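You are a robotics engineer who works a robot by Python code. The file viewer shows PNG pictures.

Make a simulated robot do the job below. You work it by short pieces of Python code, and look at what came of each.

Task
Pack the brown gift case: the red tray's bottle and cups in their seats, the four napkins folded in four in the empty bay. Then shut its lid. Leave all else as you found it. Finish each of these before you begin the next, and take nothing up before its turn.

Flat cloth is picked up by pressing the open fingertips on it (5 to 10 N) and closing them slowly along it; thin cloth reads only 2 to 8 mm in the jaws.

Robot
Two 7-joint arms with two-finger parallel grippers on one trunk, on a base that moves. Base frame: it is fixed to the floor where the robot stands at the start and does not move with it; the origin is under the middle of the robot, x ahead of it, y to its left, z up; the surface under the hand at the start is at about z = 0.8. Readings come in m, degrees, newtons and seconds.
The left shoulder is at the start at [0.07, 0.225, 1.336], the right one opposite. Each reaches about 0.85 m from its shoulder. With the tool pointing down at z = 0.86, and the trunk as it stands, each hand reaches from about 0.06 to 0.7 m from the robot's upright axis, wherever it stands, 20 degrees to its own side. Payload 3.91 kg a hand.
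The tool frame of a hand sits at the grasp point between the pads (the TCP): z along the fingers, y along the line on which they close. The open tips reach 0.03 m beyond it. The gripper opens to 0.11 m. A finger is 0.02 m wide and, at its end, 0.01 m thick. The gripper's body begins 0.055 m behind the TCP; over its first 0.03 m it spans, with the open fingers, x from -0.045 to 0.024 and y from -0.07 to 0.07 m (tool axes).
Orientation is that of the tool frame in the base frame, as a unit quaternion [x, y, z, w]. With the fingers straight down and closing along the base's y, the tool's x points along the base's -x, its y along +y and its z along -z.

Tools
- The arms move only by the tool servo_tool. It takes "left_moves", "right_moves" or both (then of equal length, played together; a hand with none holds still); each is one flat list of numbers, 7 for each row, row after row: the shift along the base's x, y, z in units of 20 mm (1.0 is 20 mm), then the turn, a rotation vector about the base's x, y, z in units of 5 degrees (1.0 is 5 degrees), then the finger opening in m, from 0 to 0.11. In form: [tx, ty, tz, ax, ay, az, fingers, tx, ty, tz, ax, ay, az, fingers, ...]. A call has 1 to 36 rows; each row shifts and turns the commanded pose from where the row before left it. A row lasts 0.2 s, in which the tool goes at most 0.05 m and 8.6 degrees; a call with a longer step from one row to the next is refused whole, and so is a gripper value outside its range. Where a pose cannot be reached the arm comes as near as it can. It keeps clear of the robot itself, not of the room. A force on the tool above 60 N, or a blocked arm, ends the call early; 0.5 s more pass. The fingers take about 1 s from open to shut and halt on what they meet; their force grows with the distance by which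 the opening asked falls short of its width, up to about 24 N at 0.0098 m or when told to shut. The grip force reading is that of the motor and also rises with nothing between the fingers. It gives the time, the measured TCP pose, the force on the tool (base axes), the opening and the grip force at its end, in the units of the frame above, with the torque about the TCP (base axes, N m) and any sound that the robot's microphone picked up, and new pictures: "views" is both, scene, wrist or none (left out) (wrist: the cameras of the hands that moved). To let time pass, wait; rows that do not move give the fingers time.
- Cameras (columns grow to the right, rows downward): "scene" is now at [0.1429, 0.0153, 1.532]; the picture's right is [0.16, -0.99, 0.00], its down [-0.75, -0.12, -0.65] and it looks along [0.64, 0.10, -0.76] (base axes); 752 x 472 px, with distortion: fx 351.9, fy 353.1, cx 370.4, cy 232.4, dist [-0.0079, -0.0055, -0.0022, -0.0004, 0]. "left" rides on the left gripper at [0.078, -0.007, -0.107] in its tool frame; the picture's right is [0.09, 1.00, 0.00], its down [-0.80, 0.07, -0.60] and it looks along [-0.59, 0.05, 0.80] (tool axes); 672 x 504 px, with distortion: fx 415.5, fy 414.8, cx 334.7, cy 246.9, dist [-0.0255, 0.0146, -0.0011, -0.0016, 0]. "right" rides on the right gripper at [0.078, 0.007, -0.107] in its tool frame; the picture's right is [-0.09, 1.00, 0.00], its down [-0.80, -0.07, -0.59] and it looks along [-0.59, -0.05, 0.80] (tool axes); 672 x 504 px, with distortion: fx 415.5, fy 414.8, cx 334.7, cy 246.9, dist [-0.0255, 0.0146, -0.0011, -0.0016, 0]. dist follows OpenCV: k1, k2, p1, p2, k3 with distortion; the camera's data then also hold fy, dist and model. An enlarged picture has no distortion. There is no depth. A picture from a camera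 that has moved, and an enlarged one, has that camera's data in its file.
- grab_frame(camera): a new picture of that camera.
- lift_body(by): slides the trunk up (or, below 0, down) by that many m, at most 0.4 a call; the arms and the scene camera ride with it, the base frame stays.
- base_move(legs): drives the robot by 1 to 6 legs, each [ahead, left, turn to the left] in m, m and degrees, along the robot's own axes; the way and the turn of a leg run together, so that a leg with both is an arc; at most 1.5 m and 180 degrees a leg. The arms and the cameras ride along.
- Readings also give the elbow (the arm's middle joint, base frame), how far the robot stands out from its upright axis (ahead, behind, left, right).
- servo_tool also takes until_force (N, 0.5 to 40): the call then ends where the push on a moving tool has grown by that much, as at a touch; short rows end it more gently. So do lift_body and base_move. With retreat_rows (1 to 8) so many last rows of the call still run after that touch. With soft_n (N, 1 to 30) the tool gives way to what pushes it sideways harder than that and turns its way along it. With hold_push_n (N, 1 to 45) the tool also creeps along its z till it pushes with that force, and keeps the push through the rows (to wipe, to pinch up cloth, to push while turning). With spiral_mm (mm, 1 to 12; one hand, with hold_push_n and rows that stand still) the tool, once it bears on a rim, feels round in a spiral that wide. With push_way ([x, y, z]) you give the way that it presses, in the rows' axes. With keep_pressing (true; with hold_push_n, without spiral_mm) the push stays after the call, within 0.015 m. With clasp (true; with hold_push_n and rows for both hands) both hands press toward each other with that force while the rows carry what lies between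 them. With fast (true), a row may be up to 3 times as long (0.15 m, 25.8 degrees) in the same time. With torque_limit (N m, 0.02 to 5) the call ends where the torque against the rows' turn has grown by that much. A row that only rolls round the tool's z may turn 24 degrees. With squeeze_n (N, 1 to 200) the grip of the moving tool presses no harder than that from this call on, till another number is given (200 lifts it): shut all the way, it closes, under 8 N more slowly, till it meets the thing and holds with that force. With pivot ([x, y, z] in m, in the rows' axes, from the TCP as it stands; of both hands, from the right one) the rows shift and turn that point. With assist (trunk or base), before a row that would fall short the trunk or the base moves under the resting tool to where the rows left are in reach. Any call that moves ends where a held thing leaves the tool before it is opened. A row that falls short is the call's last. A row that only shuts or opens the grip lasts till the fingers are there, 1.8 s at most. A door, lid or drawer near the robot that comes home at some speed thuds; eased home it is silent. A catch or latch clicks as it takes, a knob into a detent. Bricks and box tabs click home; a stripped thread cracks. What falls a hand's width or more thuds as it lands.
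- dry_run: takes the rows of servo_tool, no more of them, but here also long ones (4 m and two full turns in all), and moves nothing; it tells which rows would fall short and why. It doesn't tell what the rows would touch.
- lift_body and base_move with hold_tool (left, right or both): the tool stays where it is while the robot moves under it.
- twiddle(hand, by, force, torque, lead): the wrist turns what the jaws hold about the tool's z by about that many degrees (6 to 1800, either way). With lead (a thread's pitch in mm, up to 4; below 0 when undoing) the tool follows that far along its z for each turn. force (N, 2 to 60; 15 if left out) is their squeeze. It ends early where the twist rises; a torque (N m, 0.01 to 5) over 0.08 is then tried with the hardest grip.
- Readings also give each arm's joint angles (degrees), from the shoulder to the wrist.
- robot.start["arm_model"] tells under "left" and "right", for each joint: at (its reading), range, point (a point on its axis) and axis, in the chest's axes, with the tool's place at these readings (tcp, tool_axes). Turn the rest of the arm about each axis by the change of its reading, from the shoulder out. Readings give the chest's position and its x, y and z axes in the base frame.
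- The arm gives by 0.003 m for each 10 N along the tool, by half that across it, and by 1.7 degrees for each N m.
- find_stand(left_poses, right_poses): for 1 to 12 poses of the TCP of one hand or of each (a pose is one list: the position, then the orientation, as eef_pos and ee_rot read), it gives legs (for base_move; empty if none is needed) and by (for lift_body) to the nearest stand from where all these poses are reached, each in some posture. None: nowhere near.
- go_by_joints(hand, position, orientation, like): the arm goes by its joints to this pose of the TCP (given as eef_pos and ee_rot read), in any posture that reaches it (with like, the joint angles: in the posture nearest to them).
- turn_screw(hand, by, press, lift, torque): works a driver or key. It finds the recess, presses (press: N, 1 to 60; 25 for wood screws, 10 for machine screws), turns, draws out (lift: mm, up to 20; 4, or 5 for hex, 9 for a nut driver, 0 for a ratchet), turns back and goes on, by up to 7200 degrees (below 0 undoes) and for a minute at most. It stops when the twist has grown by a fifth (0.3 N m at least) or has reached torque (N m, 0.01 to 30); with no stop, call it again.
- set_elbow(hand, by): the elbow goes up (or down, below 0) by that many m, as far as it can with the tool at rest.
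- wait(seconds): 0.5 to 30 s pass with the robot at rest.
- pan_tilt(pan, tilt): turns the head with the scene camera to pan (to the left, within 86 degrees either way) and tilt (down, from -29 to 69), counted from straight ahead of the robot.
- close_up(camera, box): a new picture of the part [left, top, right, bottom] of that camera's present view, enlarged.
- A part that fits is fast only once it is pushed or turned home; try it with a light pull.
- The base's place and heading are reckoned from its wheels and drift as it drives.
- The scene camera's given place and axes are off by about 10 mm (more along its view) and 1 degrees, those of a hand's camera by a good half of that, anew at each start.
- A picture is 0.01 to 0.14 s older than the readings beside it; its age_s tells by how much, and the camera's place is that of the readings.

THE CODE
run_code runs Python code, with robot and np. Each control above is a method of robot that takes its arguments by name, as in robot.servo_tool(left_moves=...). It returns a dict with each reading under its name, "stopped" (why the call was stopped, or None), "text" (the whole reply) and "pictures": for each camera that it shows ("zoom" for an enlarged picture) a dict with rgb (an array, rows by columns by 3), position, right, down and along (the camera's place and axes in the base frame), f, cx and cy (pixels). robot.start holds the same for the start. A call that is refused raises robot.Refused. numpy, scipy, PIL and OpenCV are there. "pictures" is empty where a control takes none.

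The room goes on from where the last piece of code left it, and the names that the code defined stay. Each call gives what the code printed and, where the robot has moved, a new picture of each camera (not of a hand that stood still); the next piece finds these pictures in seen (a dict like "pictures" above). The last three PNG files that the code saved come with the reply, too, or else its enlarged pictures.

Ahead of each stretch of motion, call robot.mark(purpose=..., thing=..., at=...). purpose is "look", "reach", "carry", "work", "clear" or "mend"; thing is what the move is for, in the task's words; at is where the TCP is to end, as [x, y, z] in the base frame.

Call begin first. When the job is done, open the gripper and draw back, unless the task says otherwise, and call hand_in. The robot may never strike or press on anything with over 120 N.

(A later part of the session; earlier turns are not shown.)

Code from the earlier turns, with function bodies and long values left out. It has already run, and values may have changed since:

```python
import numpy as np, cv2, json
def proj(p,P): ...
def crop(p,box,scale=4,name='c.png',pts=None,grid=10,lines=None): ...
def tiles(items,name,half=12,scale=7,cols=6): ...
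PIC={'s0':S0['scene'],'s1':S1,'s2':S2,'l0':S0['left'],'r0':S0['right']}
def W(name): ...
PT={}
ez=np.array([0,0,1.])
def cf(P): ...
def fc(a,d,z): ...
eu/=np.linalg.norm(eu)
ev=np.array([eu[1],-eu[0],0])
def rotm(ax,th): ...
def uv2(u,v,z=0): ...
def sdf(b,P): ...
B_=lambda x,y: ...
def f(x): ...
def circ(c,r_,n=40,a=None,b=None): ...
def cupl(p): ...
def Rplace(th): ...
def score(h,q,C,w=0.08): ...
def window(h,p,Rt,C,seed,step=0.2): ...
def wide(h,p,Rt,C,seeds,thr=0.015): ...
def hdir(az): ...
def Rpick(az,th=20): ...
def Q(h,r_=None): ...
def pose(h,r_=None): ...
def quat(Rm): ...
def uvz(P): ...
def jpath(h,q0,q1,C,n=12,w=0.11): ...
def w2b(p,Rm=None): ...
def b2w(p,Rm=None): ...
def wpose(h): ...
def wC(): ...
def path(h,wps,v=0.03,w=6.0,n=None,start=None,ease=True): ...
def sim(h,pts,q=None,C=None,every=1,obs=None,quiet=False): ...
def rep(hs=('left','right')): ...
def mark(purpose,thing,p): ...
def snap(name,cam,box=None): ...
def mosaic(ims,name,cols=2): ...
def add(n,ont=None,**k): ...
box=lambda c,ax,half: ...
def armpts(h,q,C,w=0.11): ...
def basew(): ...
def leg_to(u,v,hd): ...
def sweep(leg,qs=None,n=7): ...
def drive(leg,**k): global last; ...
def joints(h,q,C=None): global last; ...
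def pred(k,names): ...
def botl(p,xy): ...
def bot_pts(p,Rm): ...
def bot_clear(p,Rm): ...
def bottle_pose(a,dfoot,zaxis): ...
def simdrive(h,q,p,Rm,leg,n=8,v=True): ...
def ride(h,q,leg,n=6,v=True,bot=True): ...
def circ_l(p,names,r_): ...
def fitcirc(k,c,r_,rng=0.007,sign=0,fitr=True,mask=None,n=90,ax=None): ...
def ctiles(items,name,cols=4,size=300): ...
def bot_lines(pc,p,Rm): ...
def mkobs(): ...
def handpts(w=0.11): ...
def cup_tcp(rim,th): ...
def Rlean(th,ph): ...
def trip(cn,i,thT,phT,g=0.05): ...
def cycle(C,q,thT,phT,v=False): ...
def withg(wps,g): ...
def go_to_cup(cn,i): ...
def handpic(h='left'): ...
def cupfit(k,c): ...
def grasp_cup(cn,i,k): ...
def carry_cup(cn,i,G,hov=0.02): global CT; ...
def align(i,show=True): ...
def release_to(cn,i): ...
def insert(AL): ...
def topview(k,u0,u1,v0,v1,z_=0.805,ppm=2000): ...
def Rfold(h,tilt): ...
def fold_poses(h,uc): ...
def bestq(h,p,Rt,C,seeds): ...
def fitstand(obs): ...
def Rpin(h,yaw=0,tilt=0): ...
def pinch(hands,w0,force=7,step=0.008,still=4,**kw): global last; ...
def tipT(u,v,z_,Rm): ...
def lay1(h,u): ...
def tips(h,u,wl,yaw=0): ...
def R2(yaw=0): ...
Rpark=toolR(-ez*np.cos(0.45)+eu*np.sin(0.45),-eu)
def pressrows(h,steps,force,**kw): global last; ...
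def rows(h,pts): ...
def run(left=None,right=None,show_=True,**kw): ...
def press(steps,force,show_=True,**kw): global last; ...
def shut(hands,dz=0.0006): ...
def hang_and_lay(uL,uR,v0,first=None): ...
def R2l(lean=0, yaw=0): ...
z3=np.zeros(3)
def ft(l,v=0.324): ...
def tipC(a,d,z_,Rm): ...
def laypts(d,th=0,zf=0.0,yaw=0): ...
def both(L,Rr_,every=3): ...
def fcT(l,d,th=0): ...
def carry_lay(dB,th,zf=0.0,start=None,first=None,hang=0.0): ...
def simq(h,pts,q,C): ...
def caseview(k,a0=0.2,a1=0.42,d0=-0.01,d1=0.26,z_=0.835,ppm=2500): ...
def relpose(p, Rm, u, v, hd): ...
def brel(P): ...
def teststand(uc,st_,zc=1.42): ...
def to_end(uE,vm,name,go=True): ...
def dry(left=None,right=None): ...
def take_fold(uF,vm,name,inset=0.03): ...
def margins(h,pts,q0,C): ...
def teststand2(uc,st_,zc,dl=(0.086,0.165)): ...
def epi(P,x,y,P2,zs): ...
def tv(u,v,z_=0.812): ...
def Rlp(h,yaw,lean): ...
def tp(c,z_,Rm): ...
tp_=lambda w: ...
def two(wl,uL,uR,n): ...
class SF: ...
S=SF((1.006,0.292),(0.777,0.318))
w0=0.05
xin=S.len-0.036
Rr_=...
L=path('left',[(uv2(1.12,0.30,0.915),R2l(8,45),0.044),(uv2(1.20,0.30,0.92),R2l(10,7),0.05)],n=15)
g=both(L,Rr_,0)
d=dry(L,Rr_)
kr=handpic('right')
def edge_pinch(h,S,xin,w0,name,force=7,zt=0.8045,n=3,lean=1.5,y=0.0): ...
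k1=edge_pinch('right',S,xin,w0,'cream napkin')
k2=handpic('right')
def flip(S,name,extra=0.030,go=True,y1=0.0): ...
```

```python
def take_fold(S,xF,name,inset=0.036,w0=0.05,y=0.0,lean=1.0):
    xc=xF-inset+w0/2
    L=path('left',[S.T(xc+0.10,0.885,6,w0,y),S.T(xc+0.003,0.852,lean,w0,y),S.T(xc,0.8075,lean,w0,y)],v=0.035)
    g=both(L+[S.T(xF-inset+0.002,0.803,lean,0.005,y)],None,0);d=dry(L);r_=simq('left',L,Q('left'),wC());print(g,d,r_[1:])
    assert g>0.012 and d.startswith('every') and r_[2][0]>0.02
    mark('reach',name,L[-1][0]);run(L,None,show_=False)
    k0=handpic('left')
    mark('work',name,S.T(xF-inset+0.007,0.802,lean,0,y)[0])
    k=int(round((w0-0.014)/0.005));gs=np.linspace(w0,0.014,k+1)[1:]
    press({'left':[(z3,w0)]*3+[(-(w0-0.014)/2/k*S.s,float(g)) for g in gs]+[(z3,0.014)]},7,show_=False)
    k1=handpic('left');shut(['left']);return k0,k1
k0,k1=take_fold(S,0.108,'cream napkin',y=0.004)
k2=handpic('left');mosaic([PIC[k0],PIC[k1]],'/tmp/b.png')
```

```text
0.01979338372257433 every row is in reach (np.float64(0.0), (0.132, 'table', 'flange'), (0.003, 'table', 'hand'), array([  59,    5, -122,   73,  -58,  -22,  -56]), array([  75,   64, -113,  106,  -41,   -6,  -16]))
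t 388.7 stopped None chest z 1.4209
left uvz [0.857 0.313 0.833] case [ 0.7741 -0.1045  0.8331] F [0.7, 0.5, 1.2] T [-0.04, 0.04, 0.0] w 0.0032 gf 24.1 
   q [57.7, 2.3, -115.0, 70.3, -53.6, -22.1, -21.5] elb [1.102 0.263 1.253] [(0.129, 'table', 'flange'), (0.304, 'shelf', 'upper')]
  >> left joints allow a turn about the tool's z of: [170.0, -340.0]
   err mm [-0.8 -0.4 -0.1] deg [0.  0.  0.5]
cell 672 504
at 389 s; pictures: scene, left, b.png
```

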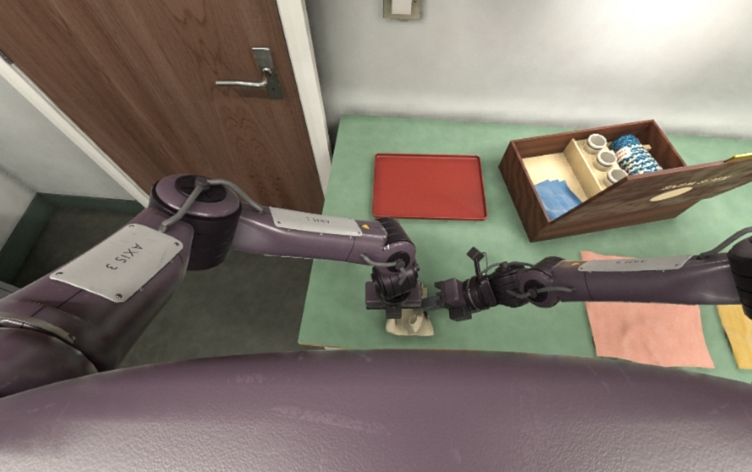

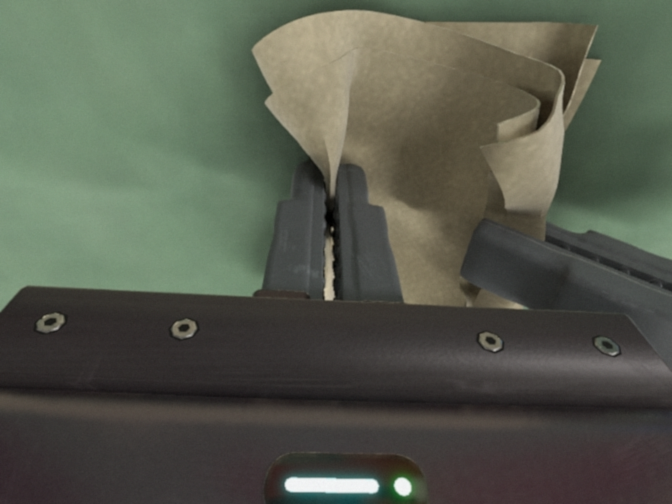

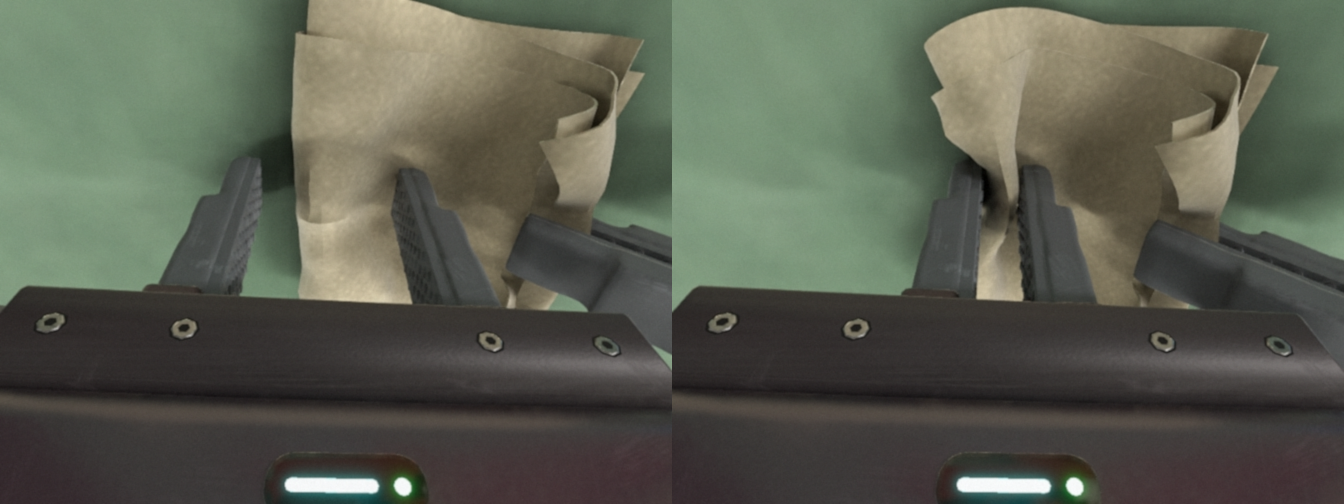

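```python
def let_hem(S,name):
    pr,Rr=wpose('right');upn=Rr[:,1]*np.sign(Rr[2,1])
    P=[(pr+0.002*upn,Rr,0.014),(pr+0.002*upn,Rr,0.014)]
    P+=path('right',[(pr-0.02*S.s-0.003*ez,Rr,0.014),(pr-0.05*S.s+0.0*ez,Rr,0.014),(pr-0.07*S.s+0.02*ez,Rr,0.014)],start=P[-1],v=0.015)
    r_=simq('right',P,Q('right'),wC());d=dry(None,P);print(r_[1:],d);assert d.startswith('every') and r_[2][0]>0.02
    mark('clear',name,P[-1][0]);run(None,P)
let_hem(S,'cream napkin')
kl=handpic('left');snap('z3','right',[100,0,460,300]);snap('z1','scene',[370,262,460,345])
mosaic([PIC[kl],PIC['z3'],PIC['z1']],'/tmp/b.png')
```

```text
(np.float64(0.0), (0.087, 'table', 'flange'), (0.01, 'table', 'hand'), array([  51,   44, -120,   79,   -5,   23,  -59]), array([  54,   53, -118,   83,   -3,   30,  -56])) every row is in reach
t 391.7 stopped None chest z 1.4208
right uvz [0.715 0.325 0.867] case [ 0.6334 -0.1308  0.8666] F [-2.4, 0.9, -0.8] T [0.25, -0.34, -0.28] w 0.014 gf 0.1 
   q [54.0, 53.4, -119.1, 84.1, -5.9, 29.5, -59.5] elb [0.422 0.233 1.3  ] [(0.106, 'lid', 'wrist'), (0.112, 'table', 'flange')]
  >> right joints allow a turn about the tool's z of: [280.0, -130.0]
   err mm [ 1.2  1.6 -0. ] deg [ 0.1  0.1 -0. ]
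cell 752 506
at 392 s; pictures: scene, right, b.png
```

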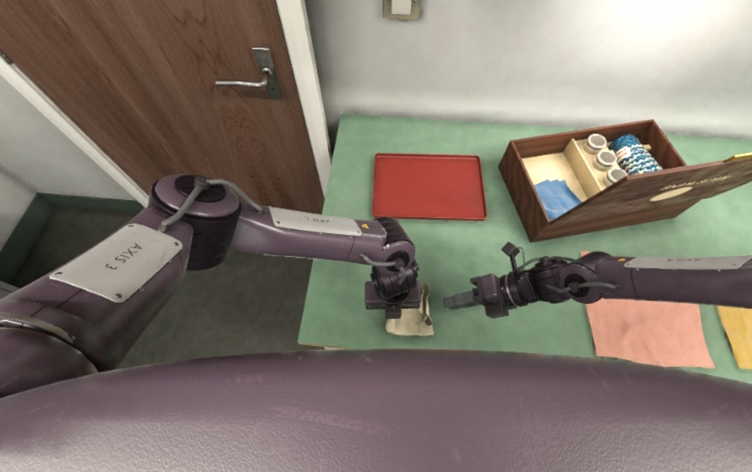

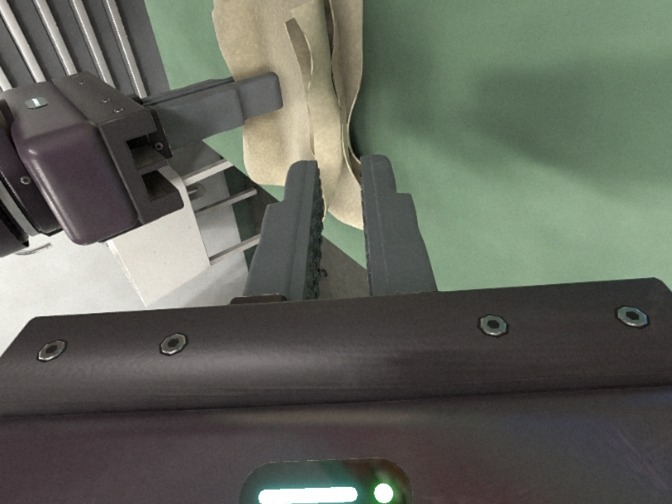

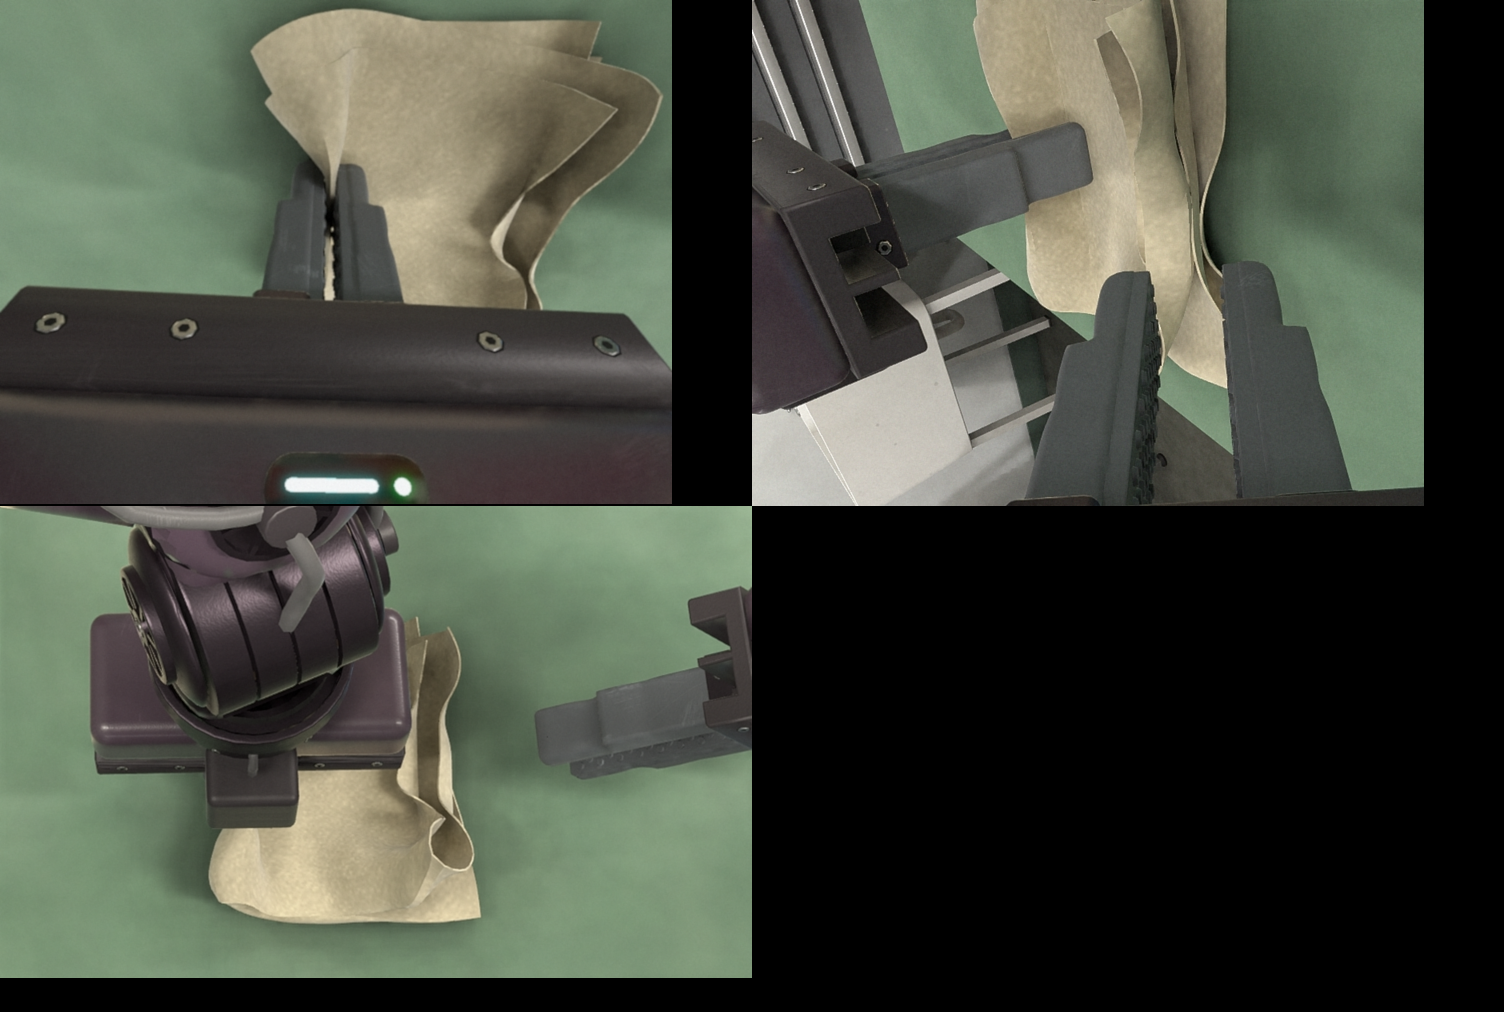

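```python
def Tr(S,x,z_,lean,g,y=0.0):
    Rm=rotm([0,0,1],np.radians(S.yaw))@Rlp('right',0,lean);return (S.ER+x*S.s+y*S.n+z_*ez-0.03*Rm[:,2],Rm,g)
pl,Rl=wpose('left');tl=pl+0.03*Rl[:,2];xl=S.x(tl);yl=float((tl-S.ER)@S.n);print(xl,yl)
L=path('left',[S.T(xl+0.002,0.811,26,0.0,yl)],n=8)
Rr_=path('right',[Tr(S,-0.02,0.875,-40,0.05),Tr(S,0.036,0.855,-35,0.05)],w=7.5)
R2_=path('right',[Tr(S,0.042,0.8185,-35,0.05),Tr(S,0.025,0.8135,-35,0.05),Tr(S,-0.018,0.812,-35,0.05),Tr(S,-0.045,0.835,-33,0.05)],start=Rr_[-1],v=0.012)
print(len(Rr_),len(R2_),both(L,Rr_+R2_,3));print(dry(L,Rr_+R2_))
```

```text
0.07990641278924936 0.003945141387585776
0 gap 0.066 e 0.0 0.0 L (-0.001, 'table', 'hand') R (0.035, 'table', 'hand')
3 gap 0.079 e 0.0 0.0 L (0.001, 'table', 'hand') R (0.046, 'table', 'hand')
6 gap 0.094 e 0.0 0.0 L (0.004, 'table', 'hand') R (0.053, 'table', 'hand')
9 gap 0.093 e 0.0 0.0 L (0.004, 'table', 'hand') R (0.059, 'table', 'hand')
12 gap 0.092 e 0.0 0.0 L (0.004, 'table', 'hand') R (0.064, 'table', 'hand')
15 gap 0.057 e 0.0 0.0 L (0.004, 'table', 'hand') R (0.052, 'table', 'hand')
18 gap 0.039 e 0.0 0.0 L (0.004, 'table', 'hand') R (0.03, 'table', 'hand')
21 gap 0.036 e 0.0 0.0 L (0.004, 'table', 'hand') R (0.008, 'table', 'hand')
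24 gap 0.068 e 0.0 0.0 L (0.004, 'table', 'hand') R (0.005, 'table', 'hand')
27 gap 0.097 e 0.0 0.0 L (0.004, 'table', 'hand') R (0.008, 'table', 'hand')
30 gap 0.116 e 0.0 0.0 L (0.004, 'table', 'hand') R (0.027, 'table', 'hand')
17 14 0.031987322194889804
every row is in reach
at 392 s; pictures: scene
```

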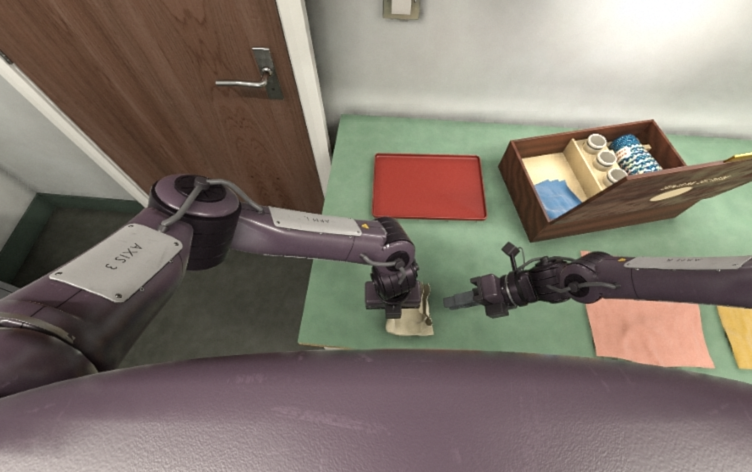

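```python
Rr_=path('right',[Tr(S,-0.02,0.875,-40,0.05),Tr(S,0.046,0.856,-35,0.05)],w=7.5)
R2_=path('right',[Tr(S,0.05,0.8185,-35,0.05),Tr(S,0.028,0.812,-35,0.05),Tr(S,-0.018,0.811,-35,0.05),Tr(S,-0.045,0.835,-33,0.05)],start=Rr_[-1],v=0.011)
g=both(L,Rr_+R2_,0);d=dry(L,Rr_+R2_);print(g,d);assert g>0.02 and d.startswith('every')
mark('work','cream napkin',R2_[-1][0]);run(L,Rr_+R2_)
kl=handpic('left');snap('z1','scene',[360,262,460,345])
mosaic([PIC[kl],PIC['z1']],'/tmp/b.png')
```

```text
0.025611028491351773 every row is in reach
t 398.5 stopped None chest z 1.4212
left uvz [0.872 0.311 0.838] case [ 0.7884 -0.1022  0.838 ] F [-0.8, -2.7, -1.0] T [0.23, -0.07, -0.09] w 0.0032 gf 24.1 
   q [56.0, 22.4, -116.1, 83.6, -24.2, -12.1, -39.1] elb [1.204 0.234 1.255] [(0.12, 'table', 'flange'), (0.34, 'shelf', 'fore')]
right uvz [0.716 0.325 0.86 ] case [ 0.6347 -0.1313  0.8598] F [0.5, 1.1, 0.6] T [0.05, 0.05, -0.03] w 0.05 gf 0.1 
   q [49.4, 54.8, -105.1, 91.7, -25.2, 6.2, 26.3] elb [0.417 0.222 1.295] [(0.103, 'lid', 'wrist'), (0.133, 'table', 'flange')]
  >> left joints allow a turn about the tool's z of: [150.0, -310.0]
  >> right joints allow a turn about the tool's z of: [160.0, -210.0]
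   err mm [-0.3 -0.2  0. ] deg [ 0.2 -0.3 -0.1]
   err mm [-0.4 -0.1 -0.4] deg [0.2 0.3 0.2]
cell 752 504
at 398 s; pictures: scene, right, left, b.png
```

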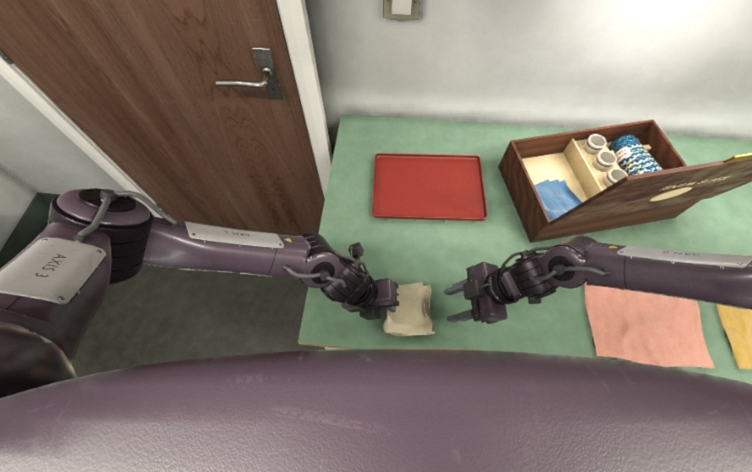

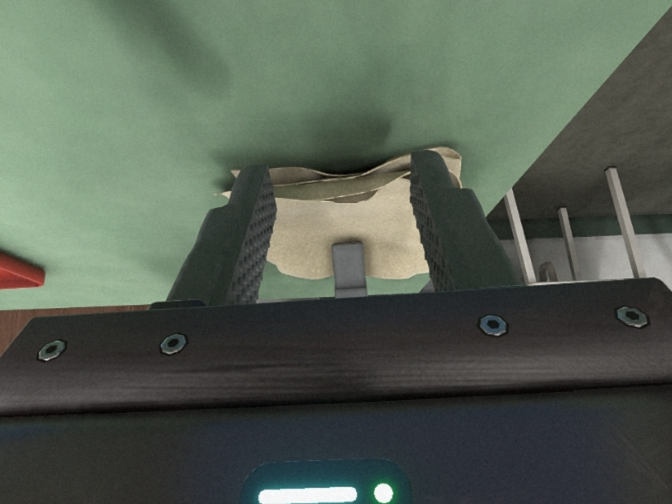

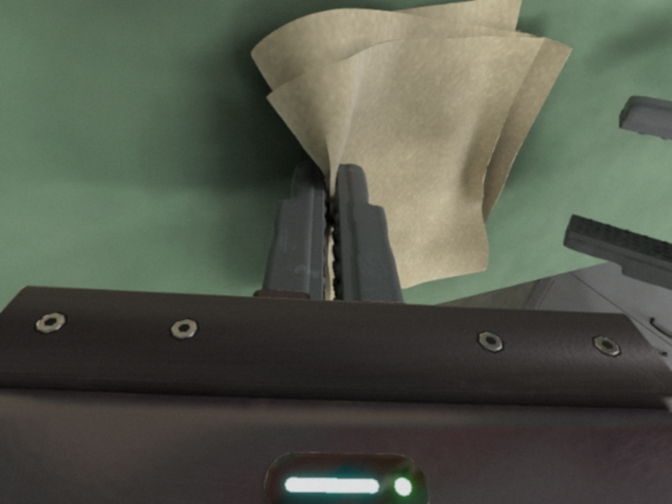

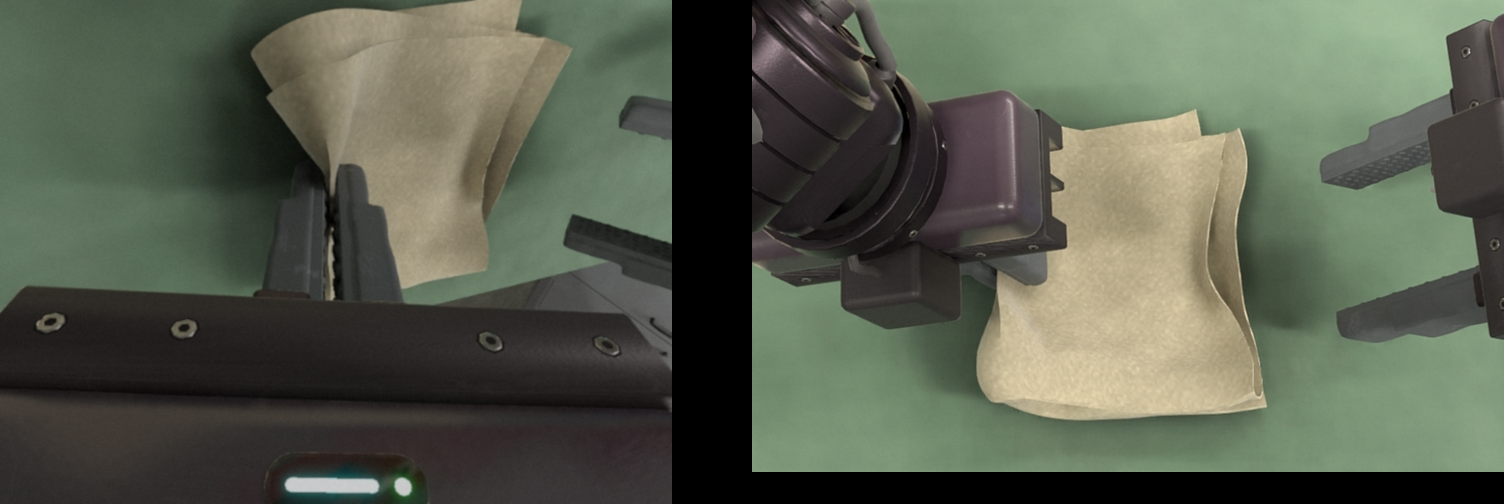

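```python
L=path('left',[S.T(xl+0.018,0.862,36,0.0,yl)],n=6)
Rr_=path('right',[(uv2(0.67,0.29,0.90),Rpark,0.044)],n=6)
d=dry(L,Rr_);assert d.startswith('every')
mark('carry','cream napkin',L[-1][0]);run(L,Rr_)
kl=handpic('left');snap('z1','scene',[350,255,450,345])
mosaic([PIC[kl],PIC['z1']],'/tmp/b.png')
```

```text
t 400.1 stopped None chest z 1.4212
left uvz [0.893 0.309 0.887] case [ 0.8091 -0.0983  0.8868] F [-1.2, -2.8, -2.5] T [0.23, -0.02, 0.08] w 0.0032 gf 24.3 
   q [58.1, 34.6, -114.9, 94.2, -18.0, -5.2, -44.0] elb [1.26  0.21  1.278] [(0.156, 'table', 'flange'), (0.348, 'shelf', 'fore')]
right uvz [0.67  0.291 0.9  ] case [ 0.5996 -0.1765  0.9003] F [-0.7, -0.5, -0.5] T [0.17, -0.05, -0.08] w 0.0437 gf 0.1 
   q [50.0, 68.4, -104.8, 108.1, -27.0, -6.3, 30.6] elb [0.375 0.182 1.335] [(0.127, 'lid', 'wrist'), (0.182, 'table', 'flange')]
  >> left joints allow a turn about the tool's z of: [150.0, -290.0]
  >> right joints allow a turn about the tool's z of: [140.0, -210.0]
   err mm [0.3 0.2 0.5] deg [-0.2  0.1  0. ]
   err mm [ 0.4 -0.4  0.3] deg [-0.3  0.  -0.1]
cell 752 504
at 400 s; pictures: scene, right, left, b.png
```

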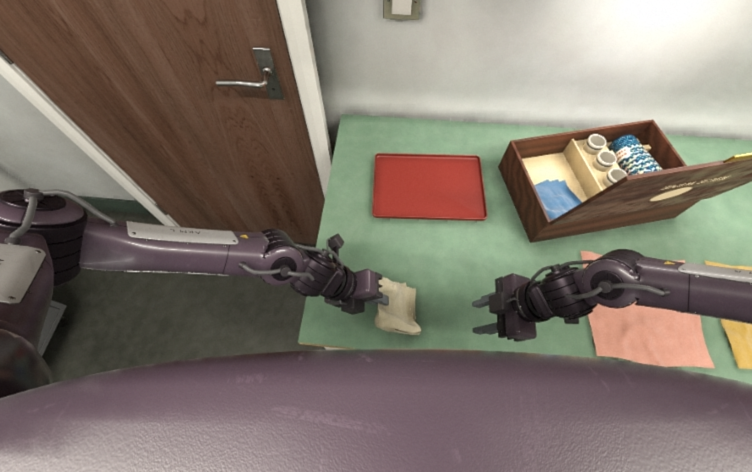

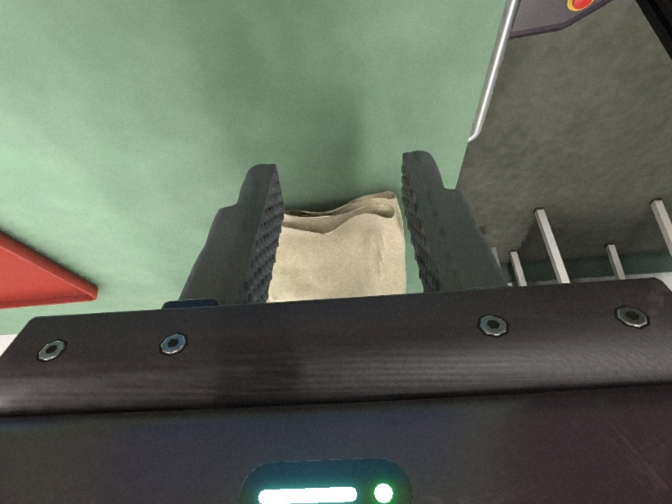

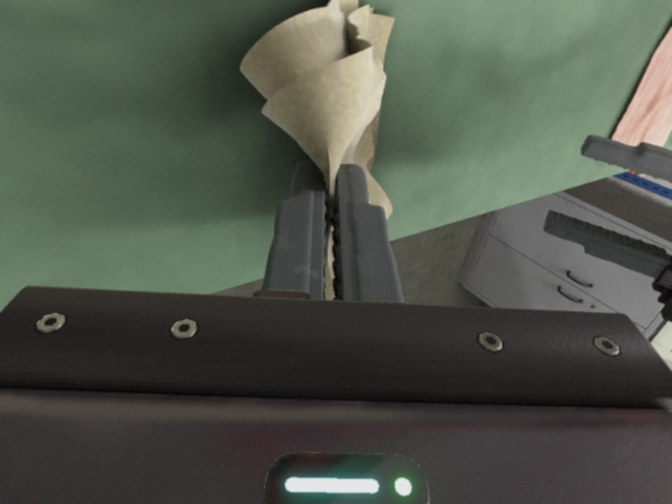

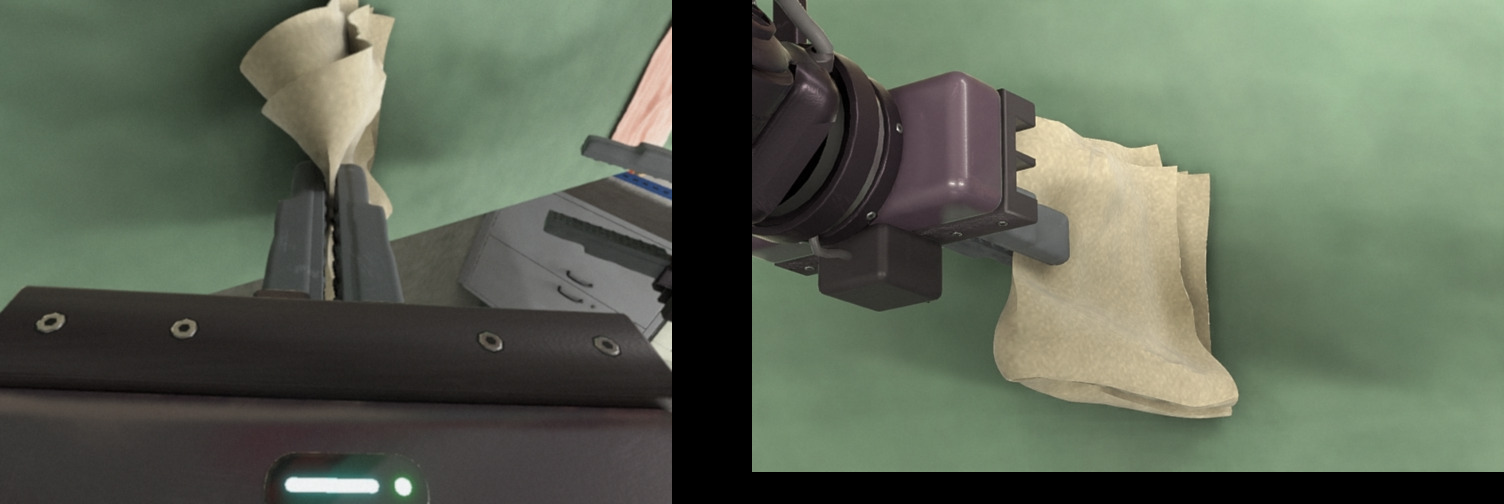

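```python
L=path('left',ft([(0.90,0.915,41),(0.925,0.965,44)],v=0.318),n=7)
Rr_=path('right',[(uv2(0.635,0.255,0.935),Rpark,0.042)],n=7)
d=dry(L,Rr_);assert d.startswith('every')
run(L,Rr_)
kl=handpic('left');kr=handpic('right');snap('z1','scene',[320,240,440,340]);snap('z3','right',[250,220,370,310]);snap('z2','left',[130,0,430,260])
mosaic([PIC['z1'],PIC['z2'],PIC['z3']],'/tmp/b.png')
sweep(leg_to(0.55,0.07,-5),n=5)
```

```text
t 402.0 stopped None chest z 1.4217
left uvz [0.946 0.318 0.986] case [ 0.8579 -0.0757  0.986 ] F [-1.0, -2.1, -1.9] T [0.14, -0.06, 0.02] w 0.0032 gf 24.3 
   q [69.8, 50.7, -114.1, 107.1, -24.0, 9.5, -48.1] elb [1.322 0.179 1.344] [(0.243, 'table', 'flange'), (0.299, 'shelf', 'wrist')]
right uvz [0.636 0.255 0.935] case [ 0.5765 -0.22    0.9346] F [-0.2, 1.9, -0.9] T [-0.11, -0.03, -0.18] w 0.0437 gf 0.1 
   q [49.8, 80.4, -105.2, 117.3, -27.3, -5.6, 26.7] elb [0.349 0.139 1.373] [(0.16, 'lid', 'wrist'), (0.216, 'table', 'flange')]
  >> left joints allow a turn about the tool's z of: [140.0, -230.0]
  >> right joints allow a turn about the tool's z of: [140.0, -200.0]
   err mm [-0.3  0.  -0.6] deg [-0.   0.3 -0. ]
   err mm [ 0.2  0.7 -0.4] deg [-0.3 -0.   0. ]
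cell 752 506
[ 0.855 -0.032] 6 [('l', (0.157, 'table', 'hand')), ('r', (0.102, 'table', 'hand'))]
[ 0.781 -0.001] 3 [('l', (0.157, 'table', 'hand')), ('r', (0.102, 'table', 'hand'))]
[0.705 0.026] 0 [('l', (0.157, 'table', 'hand')), ('r', (0.102, 'table', 'hand'))]
[0.628 0.05 ] -2 [('l', (0.147, 'lid', 'hand')), ('r', (0.102, 'table', 'hand'))]
[0.55 0.07] -5 [('l', (0.065, 'lid', 'hand')), ('r', (0.102, 'table', 'hand'))]
at 403 s; pictures: scene, right, left, b.png
```

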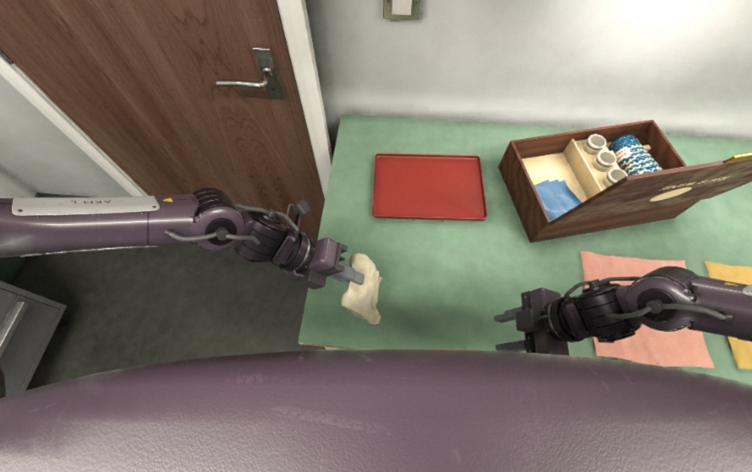

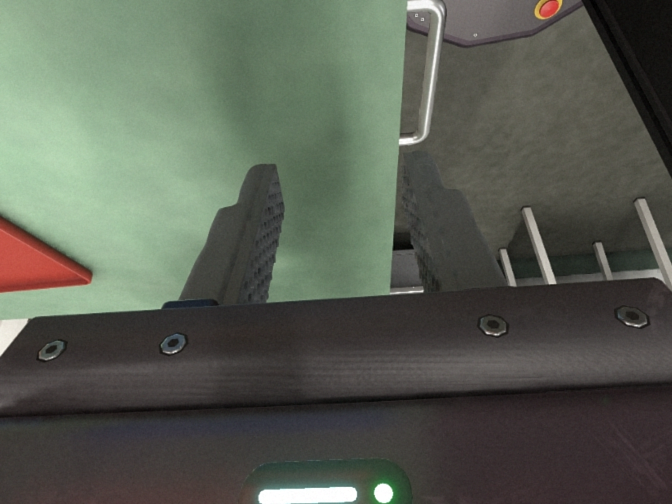

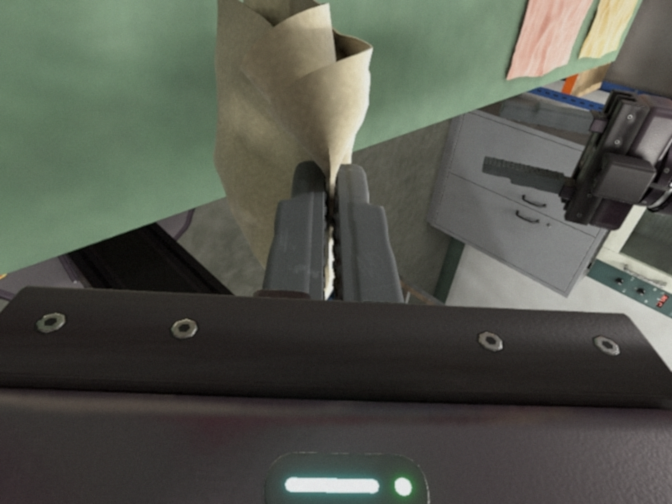

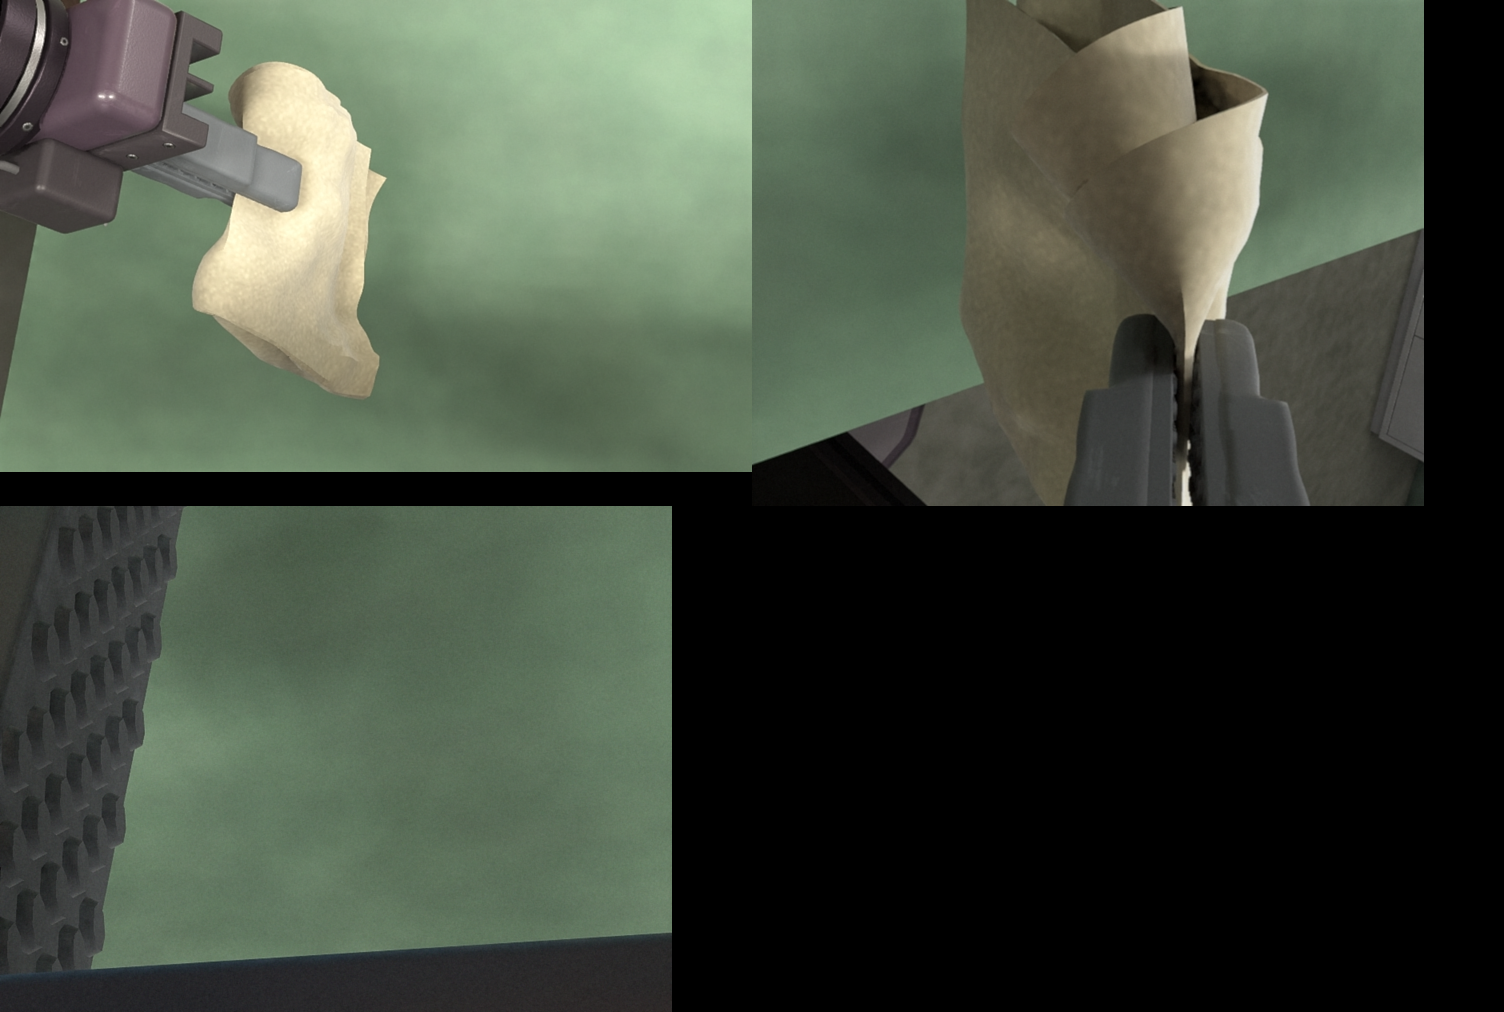

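```python
mark('carry','cream napkin',fc(0.34,0.172,0.9))
drive(leg_to(0.55,0.07,-5));rep(['left','right'])
snap('s60','scene');p=W('s60')
its=[(n,p,*proj(p,PT[n])[0]) for n in ('case_nl','case_nr','case_flt','case_frt','pink_fl','pink_fr','yel_fl','lid_lt','lid_rt','tab_fr')]
print([(n,round(float(u),1),round(float(v),1)) for n,_,u,v in its])
tiles(its,'/tmp/a.png',half=12,scale=9,cols=5)
```

```text
stand 6 [0.546 0.071] -5.3 None
t 405.5 stopped None chest z 1.4217
left uvz [0.57  0.432 0.986] case [ 0.465  -0.0675  0.9864] F [-1.5, -2.3, -2.0] T [0.1, -0.13, -0.05] w 0.0032 gf 23.6 
   q [69.8, 50.7, -114.1, 107.1, -24.1, 9.4, -48.0] elb [0.967 0.368 1.344] [(0.112, 'lid', 'flange'), (0.166, 'shelf', 'fore')]
right uvz [0.278 0.311 0.934] case [ 0.2167 -0.2631  0.9342] F [0.0, 0.3, 0.1] T [0.06, -0.03, -0.12] w 0.0437 gf 0.0 
   q [49.8, 80.3, -105.2, 117.3, -27.3, -5.6, 26.7] elb [0.021 0.142 1.373] [(0.203, 'lid', 'wrist'), (0.205, 'tab', 'wrist')]
[('case_nl', 370.9, 267.8), ('case_nr', 512.4, 216.9), ('case_flt', 335.9, 166.7), ('case_frt', 477.6, 122.4), ('pink_fl', 420.2, 267.6), ('pink_fr', 520.9, 260.0), ('yel_fl', 540.5, 256.8), ('lid_lt', 380.7, 215.9), ('lid_rt', 601.6, 141.4), ('tab_fr', 593.6, 124.0)]
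at 406 s; pictures: scene, right, left, a.png
```

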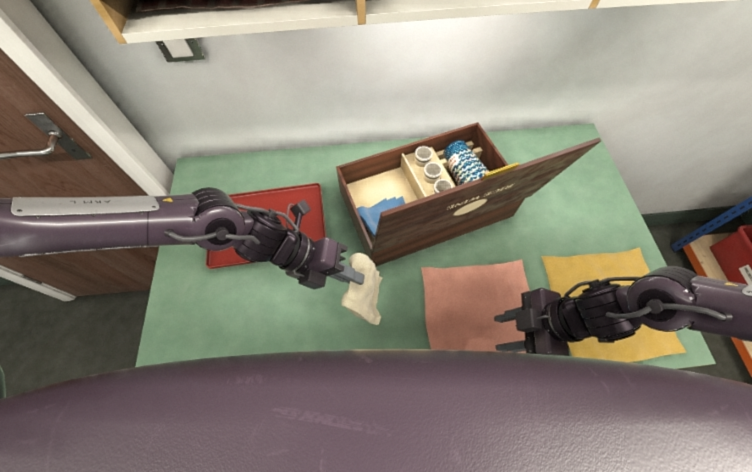

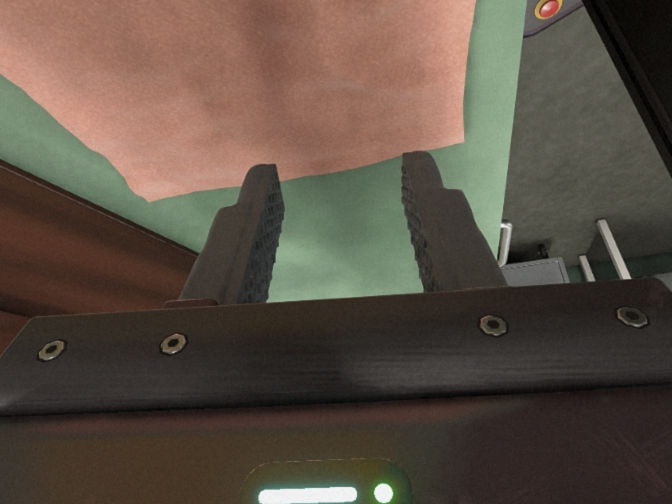

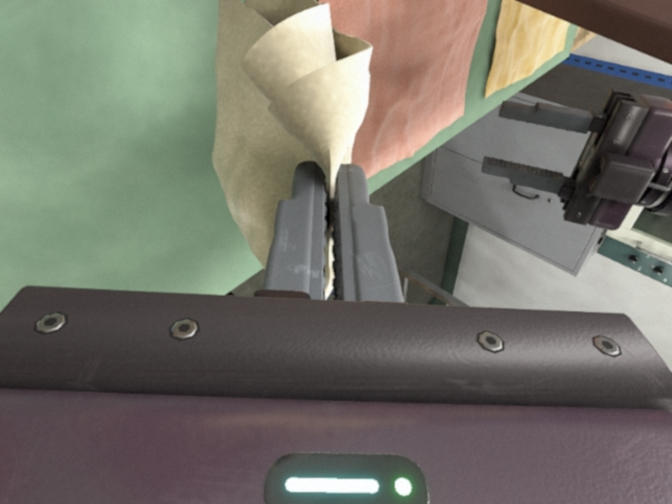

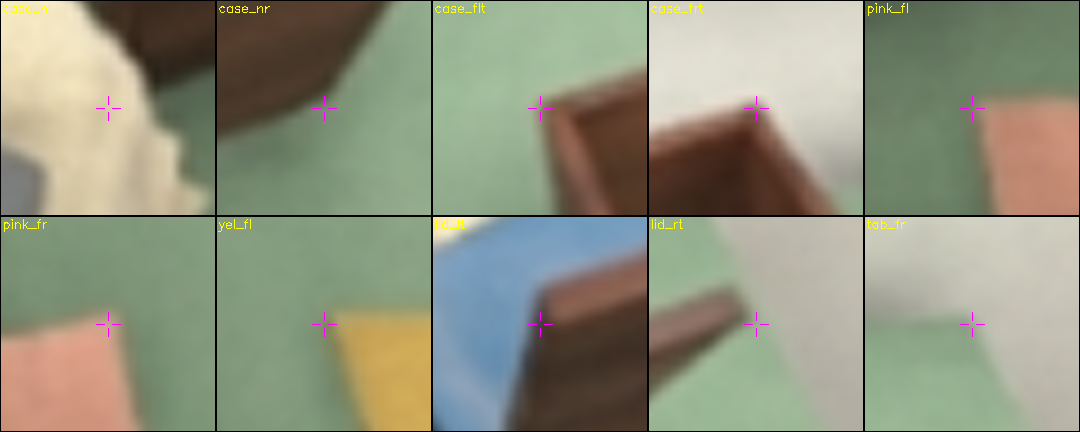

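```python
fitstand([('case_nr','s60',512.4,216.0),('case_flt','s60',335.9,165.9),('case_frt','s60',477.6,121.7),('pink_fl','s60',421.0,266.6),('pink_fr','s60',521.8,258.7),('yel_fl','s60',541.2,255.5),('tab_fr','s60',594.0,123.2)])
snap('z1','scene',[325,140,445,240]);mosaic([caseview('z1',z_=0.833),PIC['z1']],'/tmp/b.png')
def carry_lay2(dB,th,hang,zf=0.0,first=None,a_end=0.343,start=None):
    # hang: length of the napkin below the tips
    zc=max(0.909+hang+0.02,1.02)
    car=(first or [])+[(tipC(0.46,dB-0.055,zc,Rlean(th,50)),Rlean(th,50),0.0)]+fcT([(0.365,zc-0.003,48),(0.285,0.829+zf+hang+0.055,40),(0.256,0.829+zf+hang+0.028,33)],dB,th)
    L=path('left',car,v=0.03,start=start);z0=0.829+zf
    lay=fcT([(0.266,z0+hang-0.004,30),(0.295,z0+0.84*hang-0.002,27),(0.323,z0+0.6*hang,24),(a_end,z0+0.033,22)],dB,th)
    return L,path('left',lay,start=L[-1],v=0.015)
L,L2=carry_lay2(0.174,6,0.095,first=[(tipC(0.49,0.0,1.01,Rlean(3,48)),Rlean(3,48),0.0)])
q,w=sim('left',L,every=2);q,w=sim('left',L2,q=q,every=4);print(dry(L+L2));print([cf(p[0]+0.03*p[1][:,2]).round(3) for p in L])
```

```text
stand shift [-1.1   3.3  -0.07] res [ 1.3 -0.3  1.6  0.2  1.1 -0.2 -0.2 -0.1 -0.9  0.4 -0.8  0.5 -1.2 -0.1]
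cell 752 675
0 [0.579 0.43  0.991] [  70   53 -114  108  -23    9  -47] e0.000 elb [0.973 0.359 1.347] (0.122, 'lid', 'flange') (0.066, 'lid', 'hand')
2 [0.604 0.441 1.009] [  69   61 -113  113  -19    5  -44] e0.000 elb [1.003 0.327 1.358] (0.152, 'lid', 'flange') (0.073, 'lid', 'hand')
4 [0.625 0.465 1.024] [  68   67 -111  116  -14    2  -39] e0.000 elb [1.019 0.304 1.365] (0.172, 'lid', 'flange') (0.082, 'lid', 'hand')
6 [0.638 0.503 1.034] [  68   68 -110  114  -12    1  -36] e0.000 elb [1.022 0.301 1.368] (0.174, 'shelf', 'wrist') (0.093, 'lid', 'hand')
8 [0.643 0.565 1.041] [  71   63 -107  104  -14    7  -33] e0.000 elb [1.007 0.324 1.366] (0.133, 'shelf', 'wrist') (0.121, 'lid', 'hand')
10 [0.631 0.615 1.043] [  72   56 -105   95  -15    9  -30] e0.000 elb [0.984 0.351 1.36 ] (0.106, 'shelf', 'wrist') (0.123, 'wl', 'hand')
12 [0.594 0.66  1.042] [  73   45 -104   84  -17   11  -28] e0.000 elb [0.943 0.387 1.352] (0.08, 'shelf', 'fore') (0.107, 'wl', 'hand')
14 [0.546 0.687 1.039] [  74   35 -103   75  -21   10  -25] e0.000 elb [0.895 0.416 1.346] (0.062, 'shelf', 'fore') (0.107, 'wl', 'hand')
16 [0.497 0.7   1.013] [  73   22 -105   63  -24    9  -23] e0.000 elb [0.833 0.436 1.336] (0.061, 'shelf', 'fore') (0.096, 'wf', 'hand')
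18 [0.457 0.711 0.984] [  72    7 -108   46  -30   11  -22] e0.000 elb [0.756 0.442 1.327] (0.062, 'shelf', 'fore') (0.074, 'wf', 'hand')
19 [0.449 0.713 0.977] [  72    3 -109   40  -31   12  -22] e0.000 elb [0.734 0.439 1.324] (0.064, 'shelf', 'fore') (0.069, 'wf', 'hand')
0 [0.449 0.713 0.97 ] [  71    2 -109   38  -31   13  -23] e0.000 elb [0.728 0.437 1.321] (0.068, 'shelf', 'fore') (0.066, 'wf', 'hand')
4 [0.478 0.705 0.936] [  69    1 -112   34  -32   13  -24] e0.000 elb [0.724 0.432 1.309] (0.086, 'shelf', 'fore') (0.053, 'wl', 'hand')
8 [0.518 0.694 0.903] [  67    3 -115   34  -33   13  -25] e0.000 elb [0.736 0.429 1.299] (0.079, 'wl', 'flange') (0.024, 'wl', 'hand')
10 [0.527 0.691 0.89 ] [  66    2 -116   32  -33   13  -26] e0.000 elb [0.732 0.426 1.292] (0.067, 'wl', 'flange') (0.01, 'wl', 'hand')
every row is in reach
[array([ 0.455, -0.076,  0.969]), array([ 0.465, -0.068,  0.978]), array([ 0.475, -0.055,  0.988]), array([ 0.482, -0.039,  0.997]), array([ 0.487, -0.021,  1.004]), array([ 0.49 , -0.002,  1.01 ]), array([0.49 , 0.021, 1.014]), array([0.485, 0.051, 1.018]), array([0.477, 0.083, 1.022]), array([0.466, 0.11 , 1.024]), array([0.452, 0.128, 1.024]), array([0.431, 0.146, 1.023]), array([0.404, 0.161, 1.023]), array([0.376, 0.172, 1.022]), array([0.351, 0.175, 1.018]), array([0.327, 0.175, 1.007]), array([0.302, 0.174, 0.991]), array([0.28 , 0.174, 0.975]), array([0.264, 0.174, 0.96 ]), array([0.256, 0.174, 0.952])]
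at 406 s; pictures: scene, b.png
```

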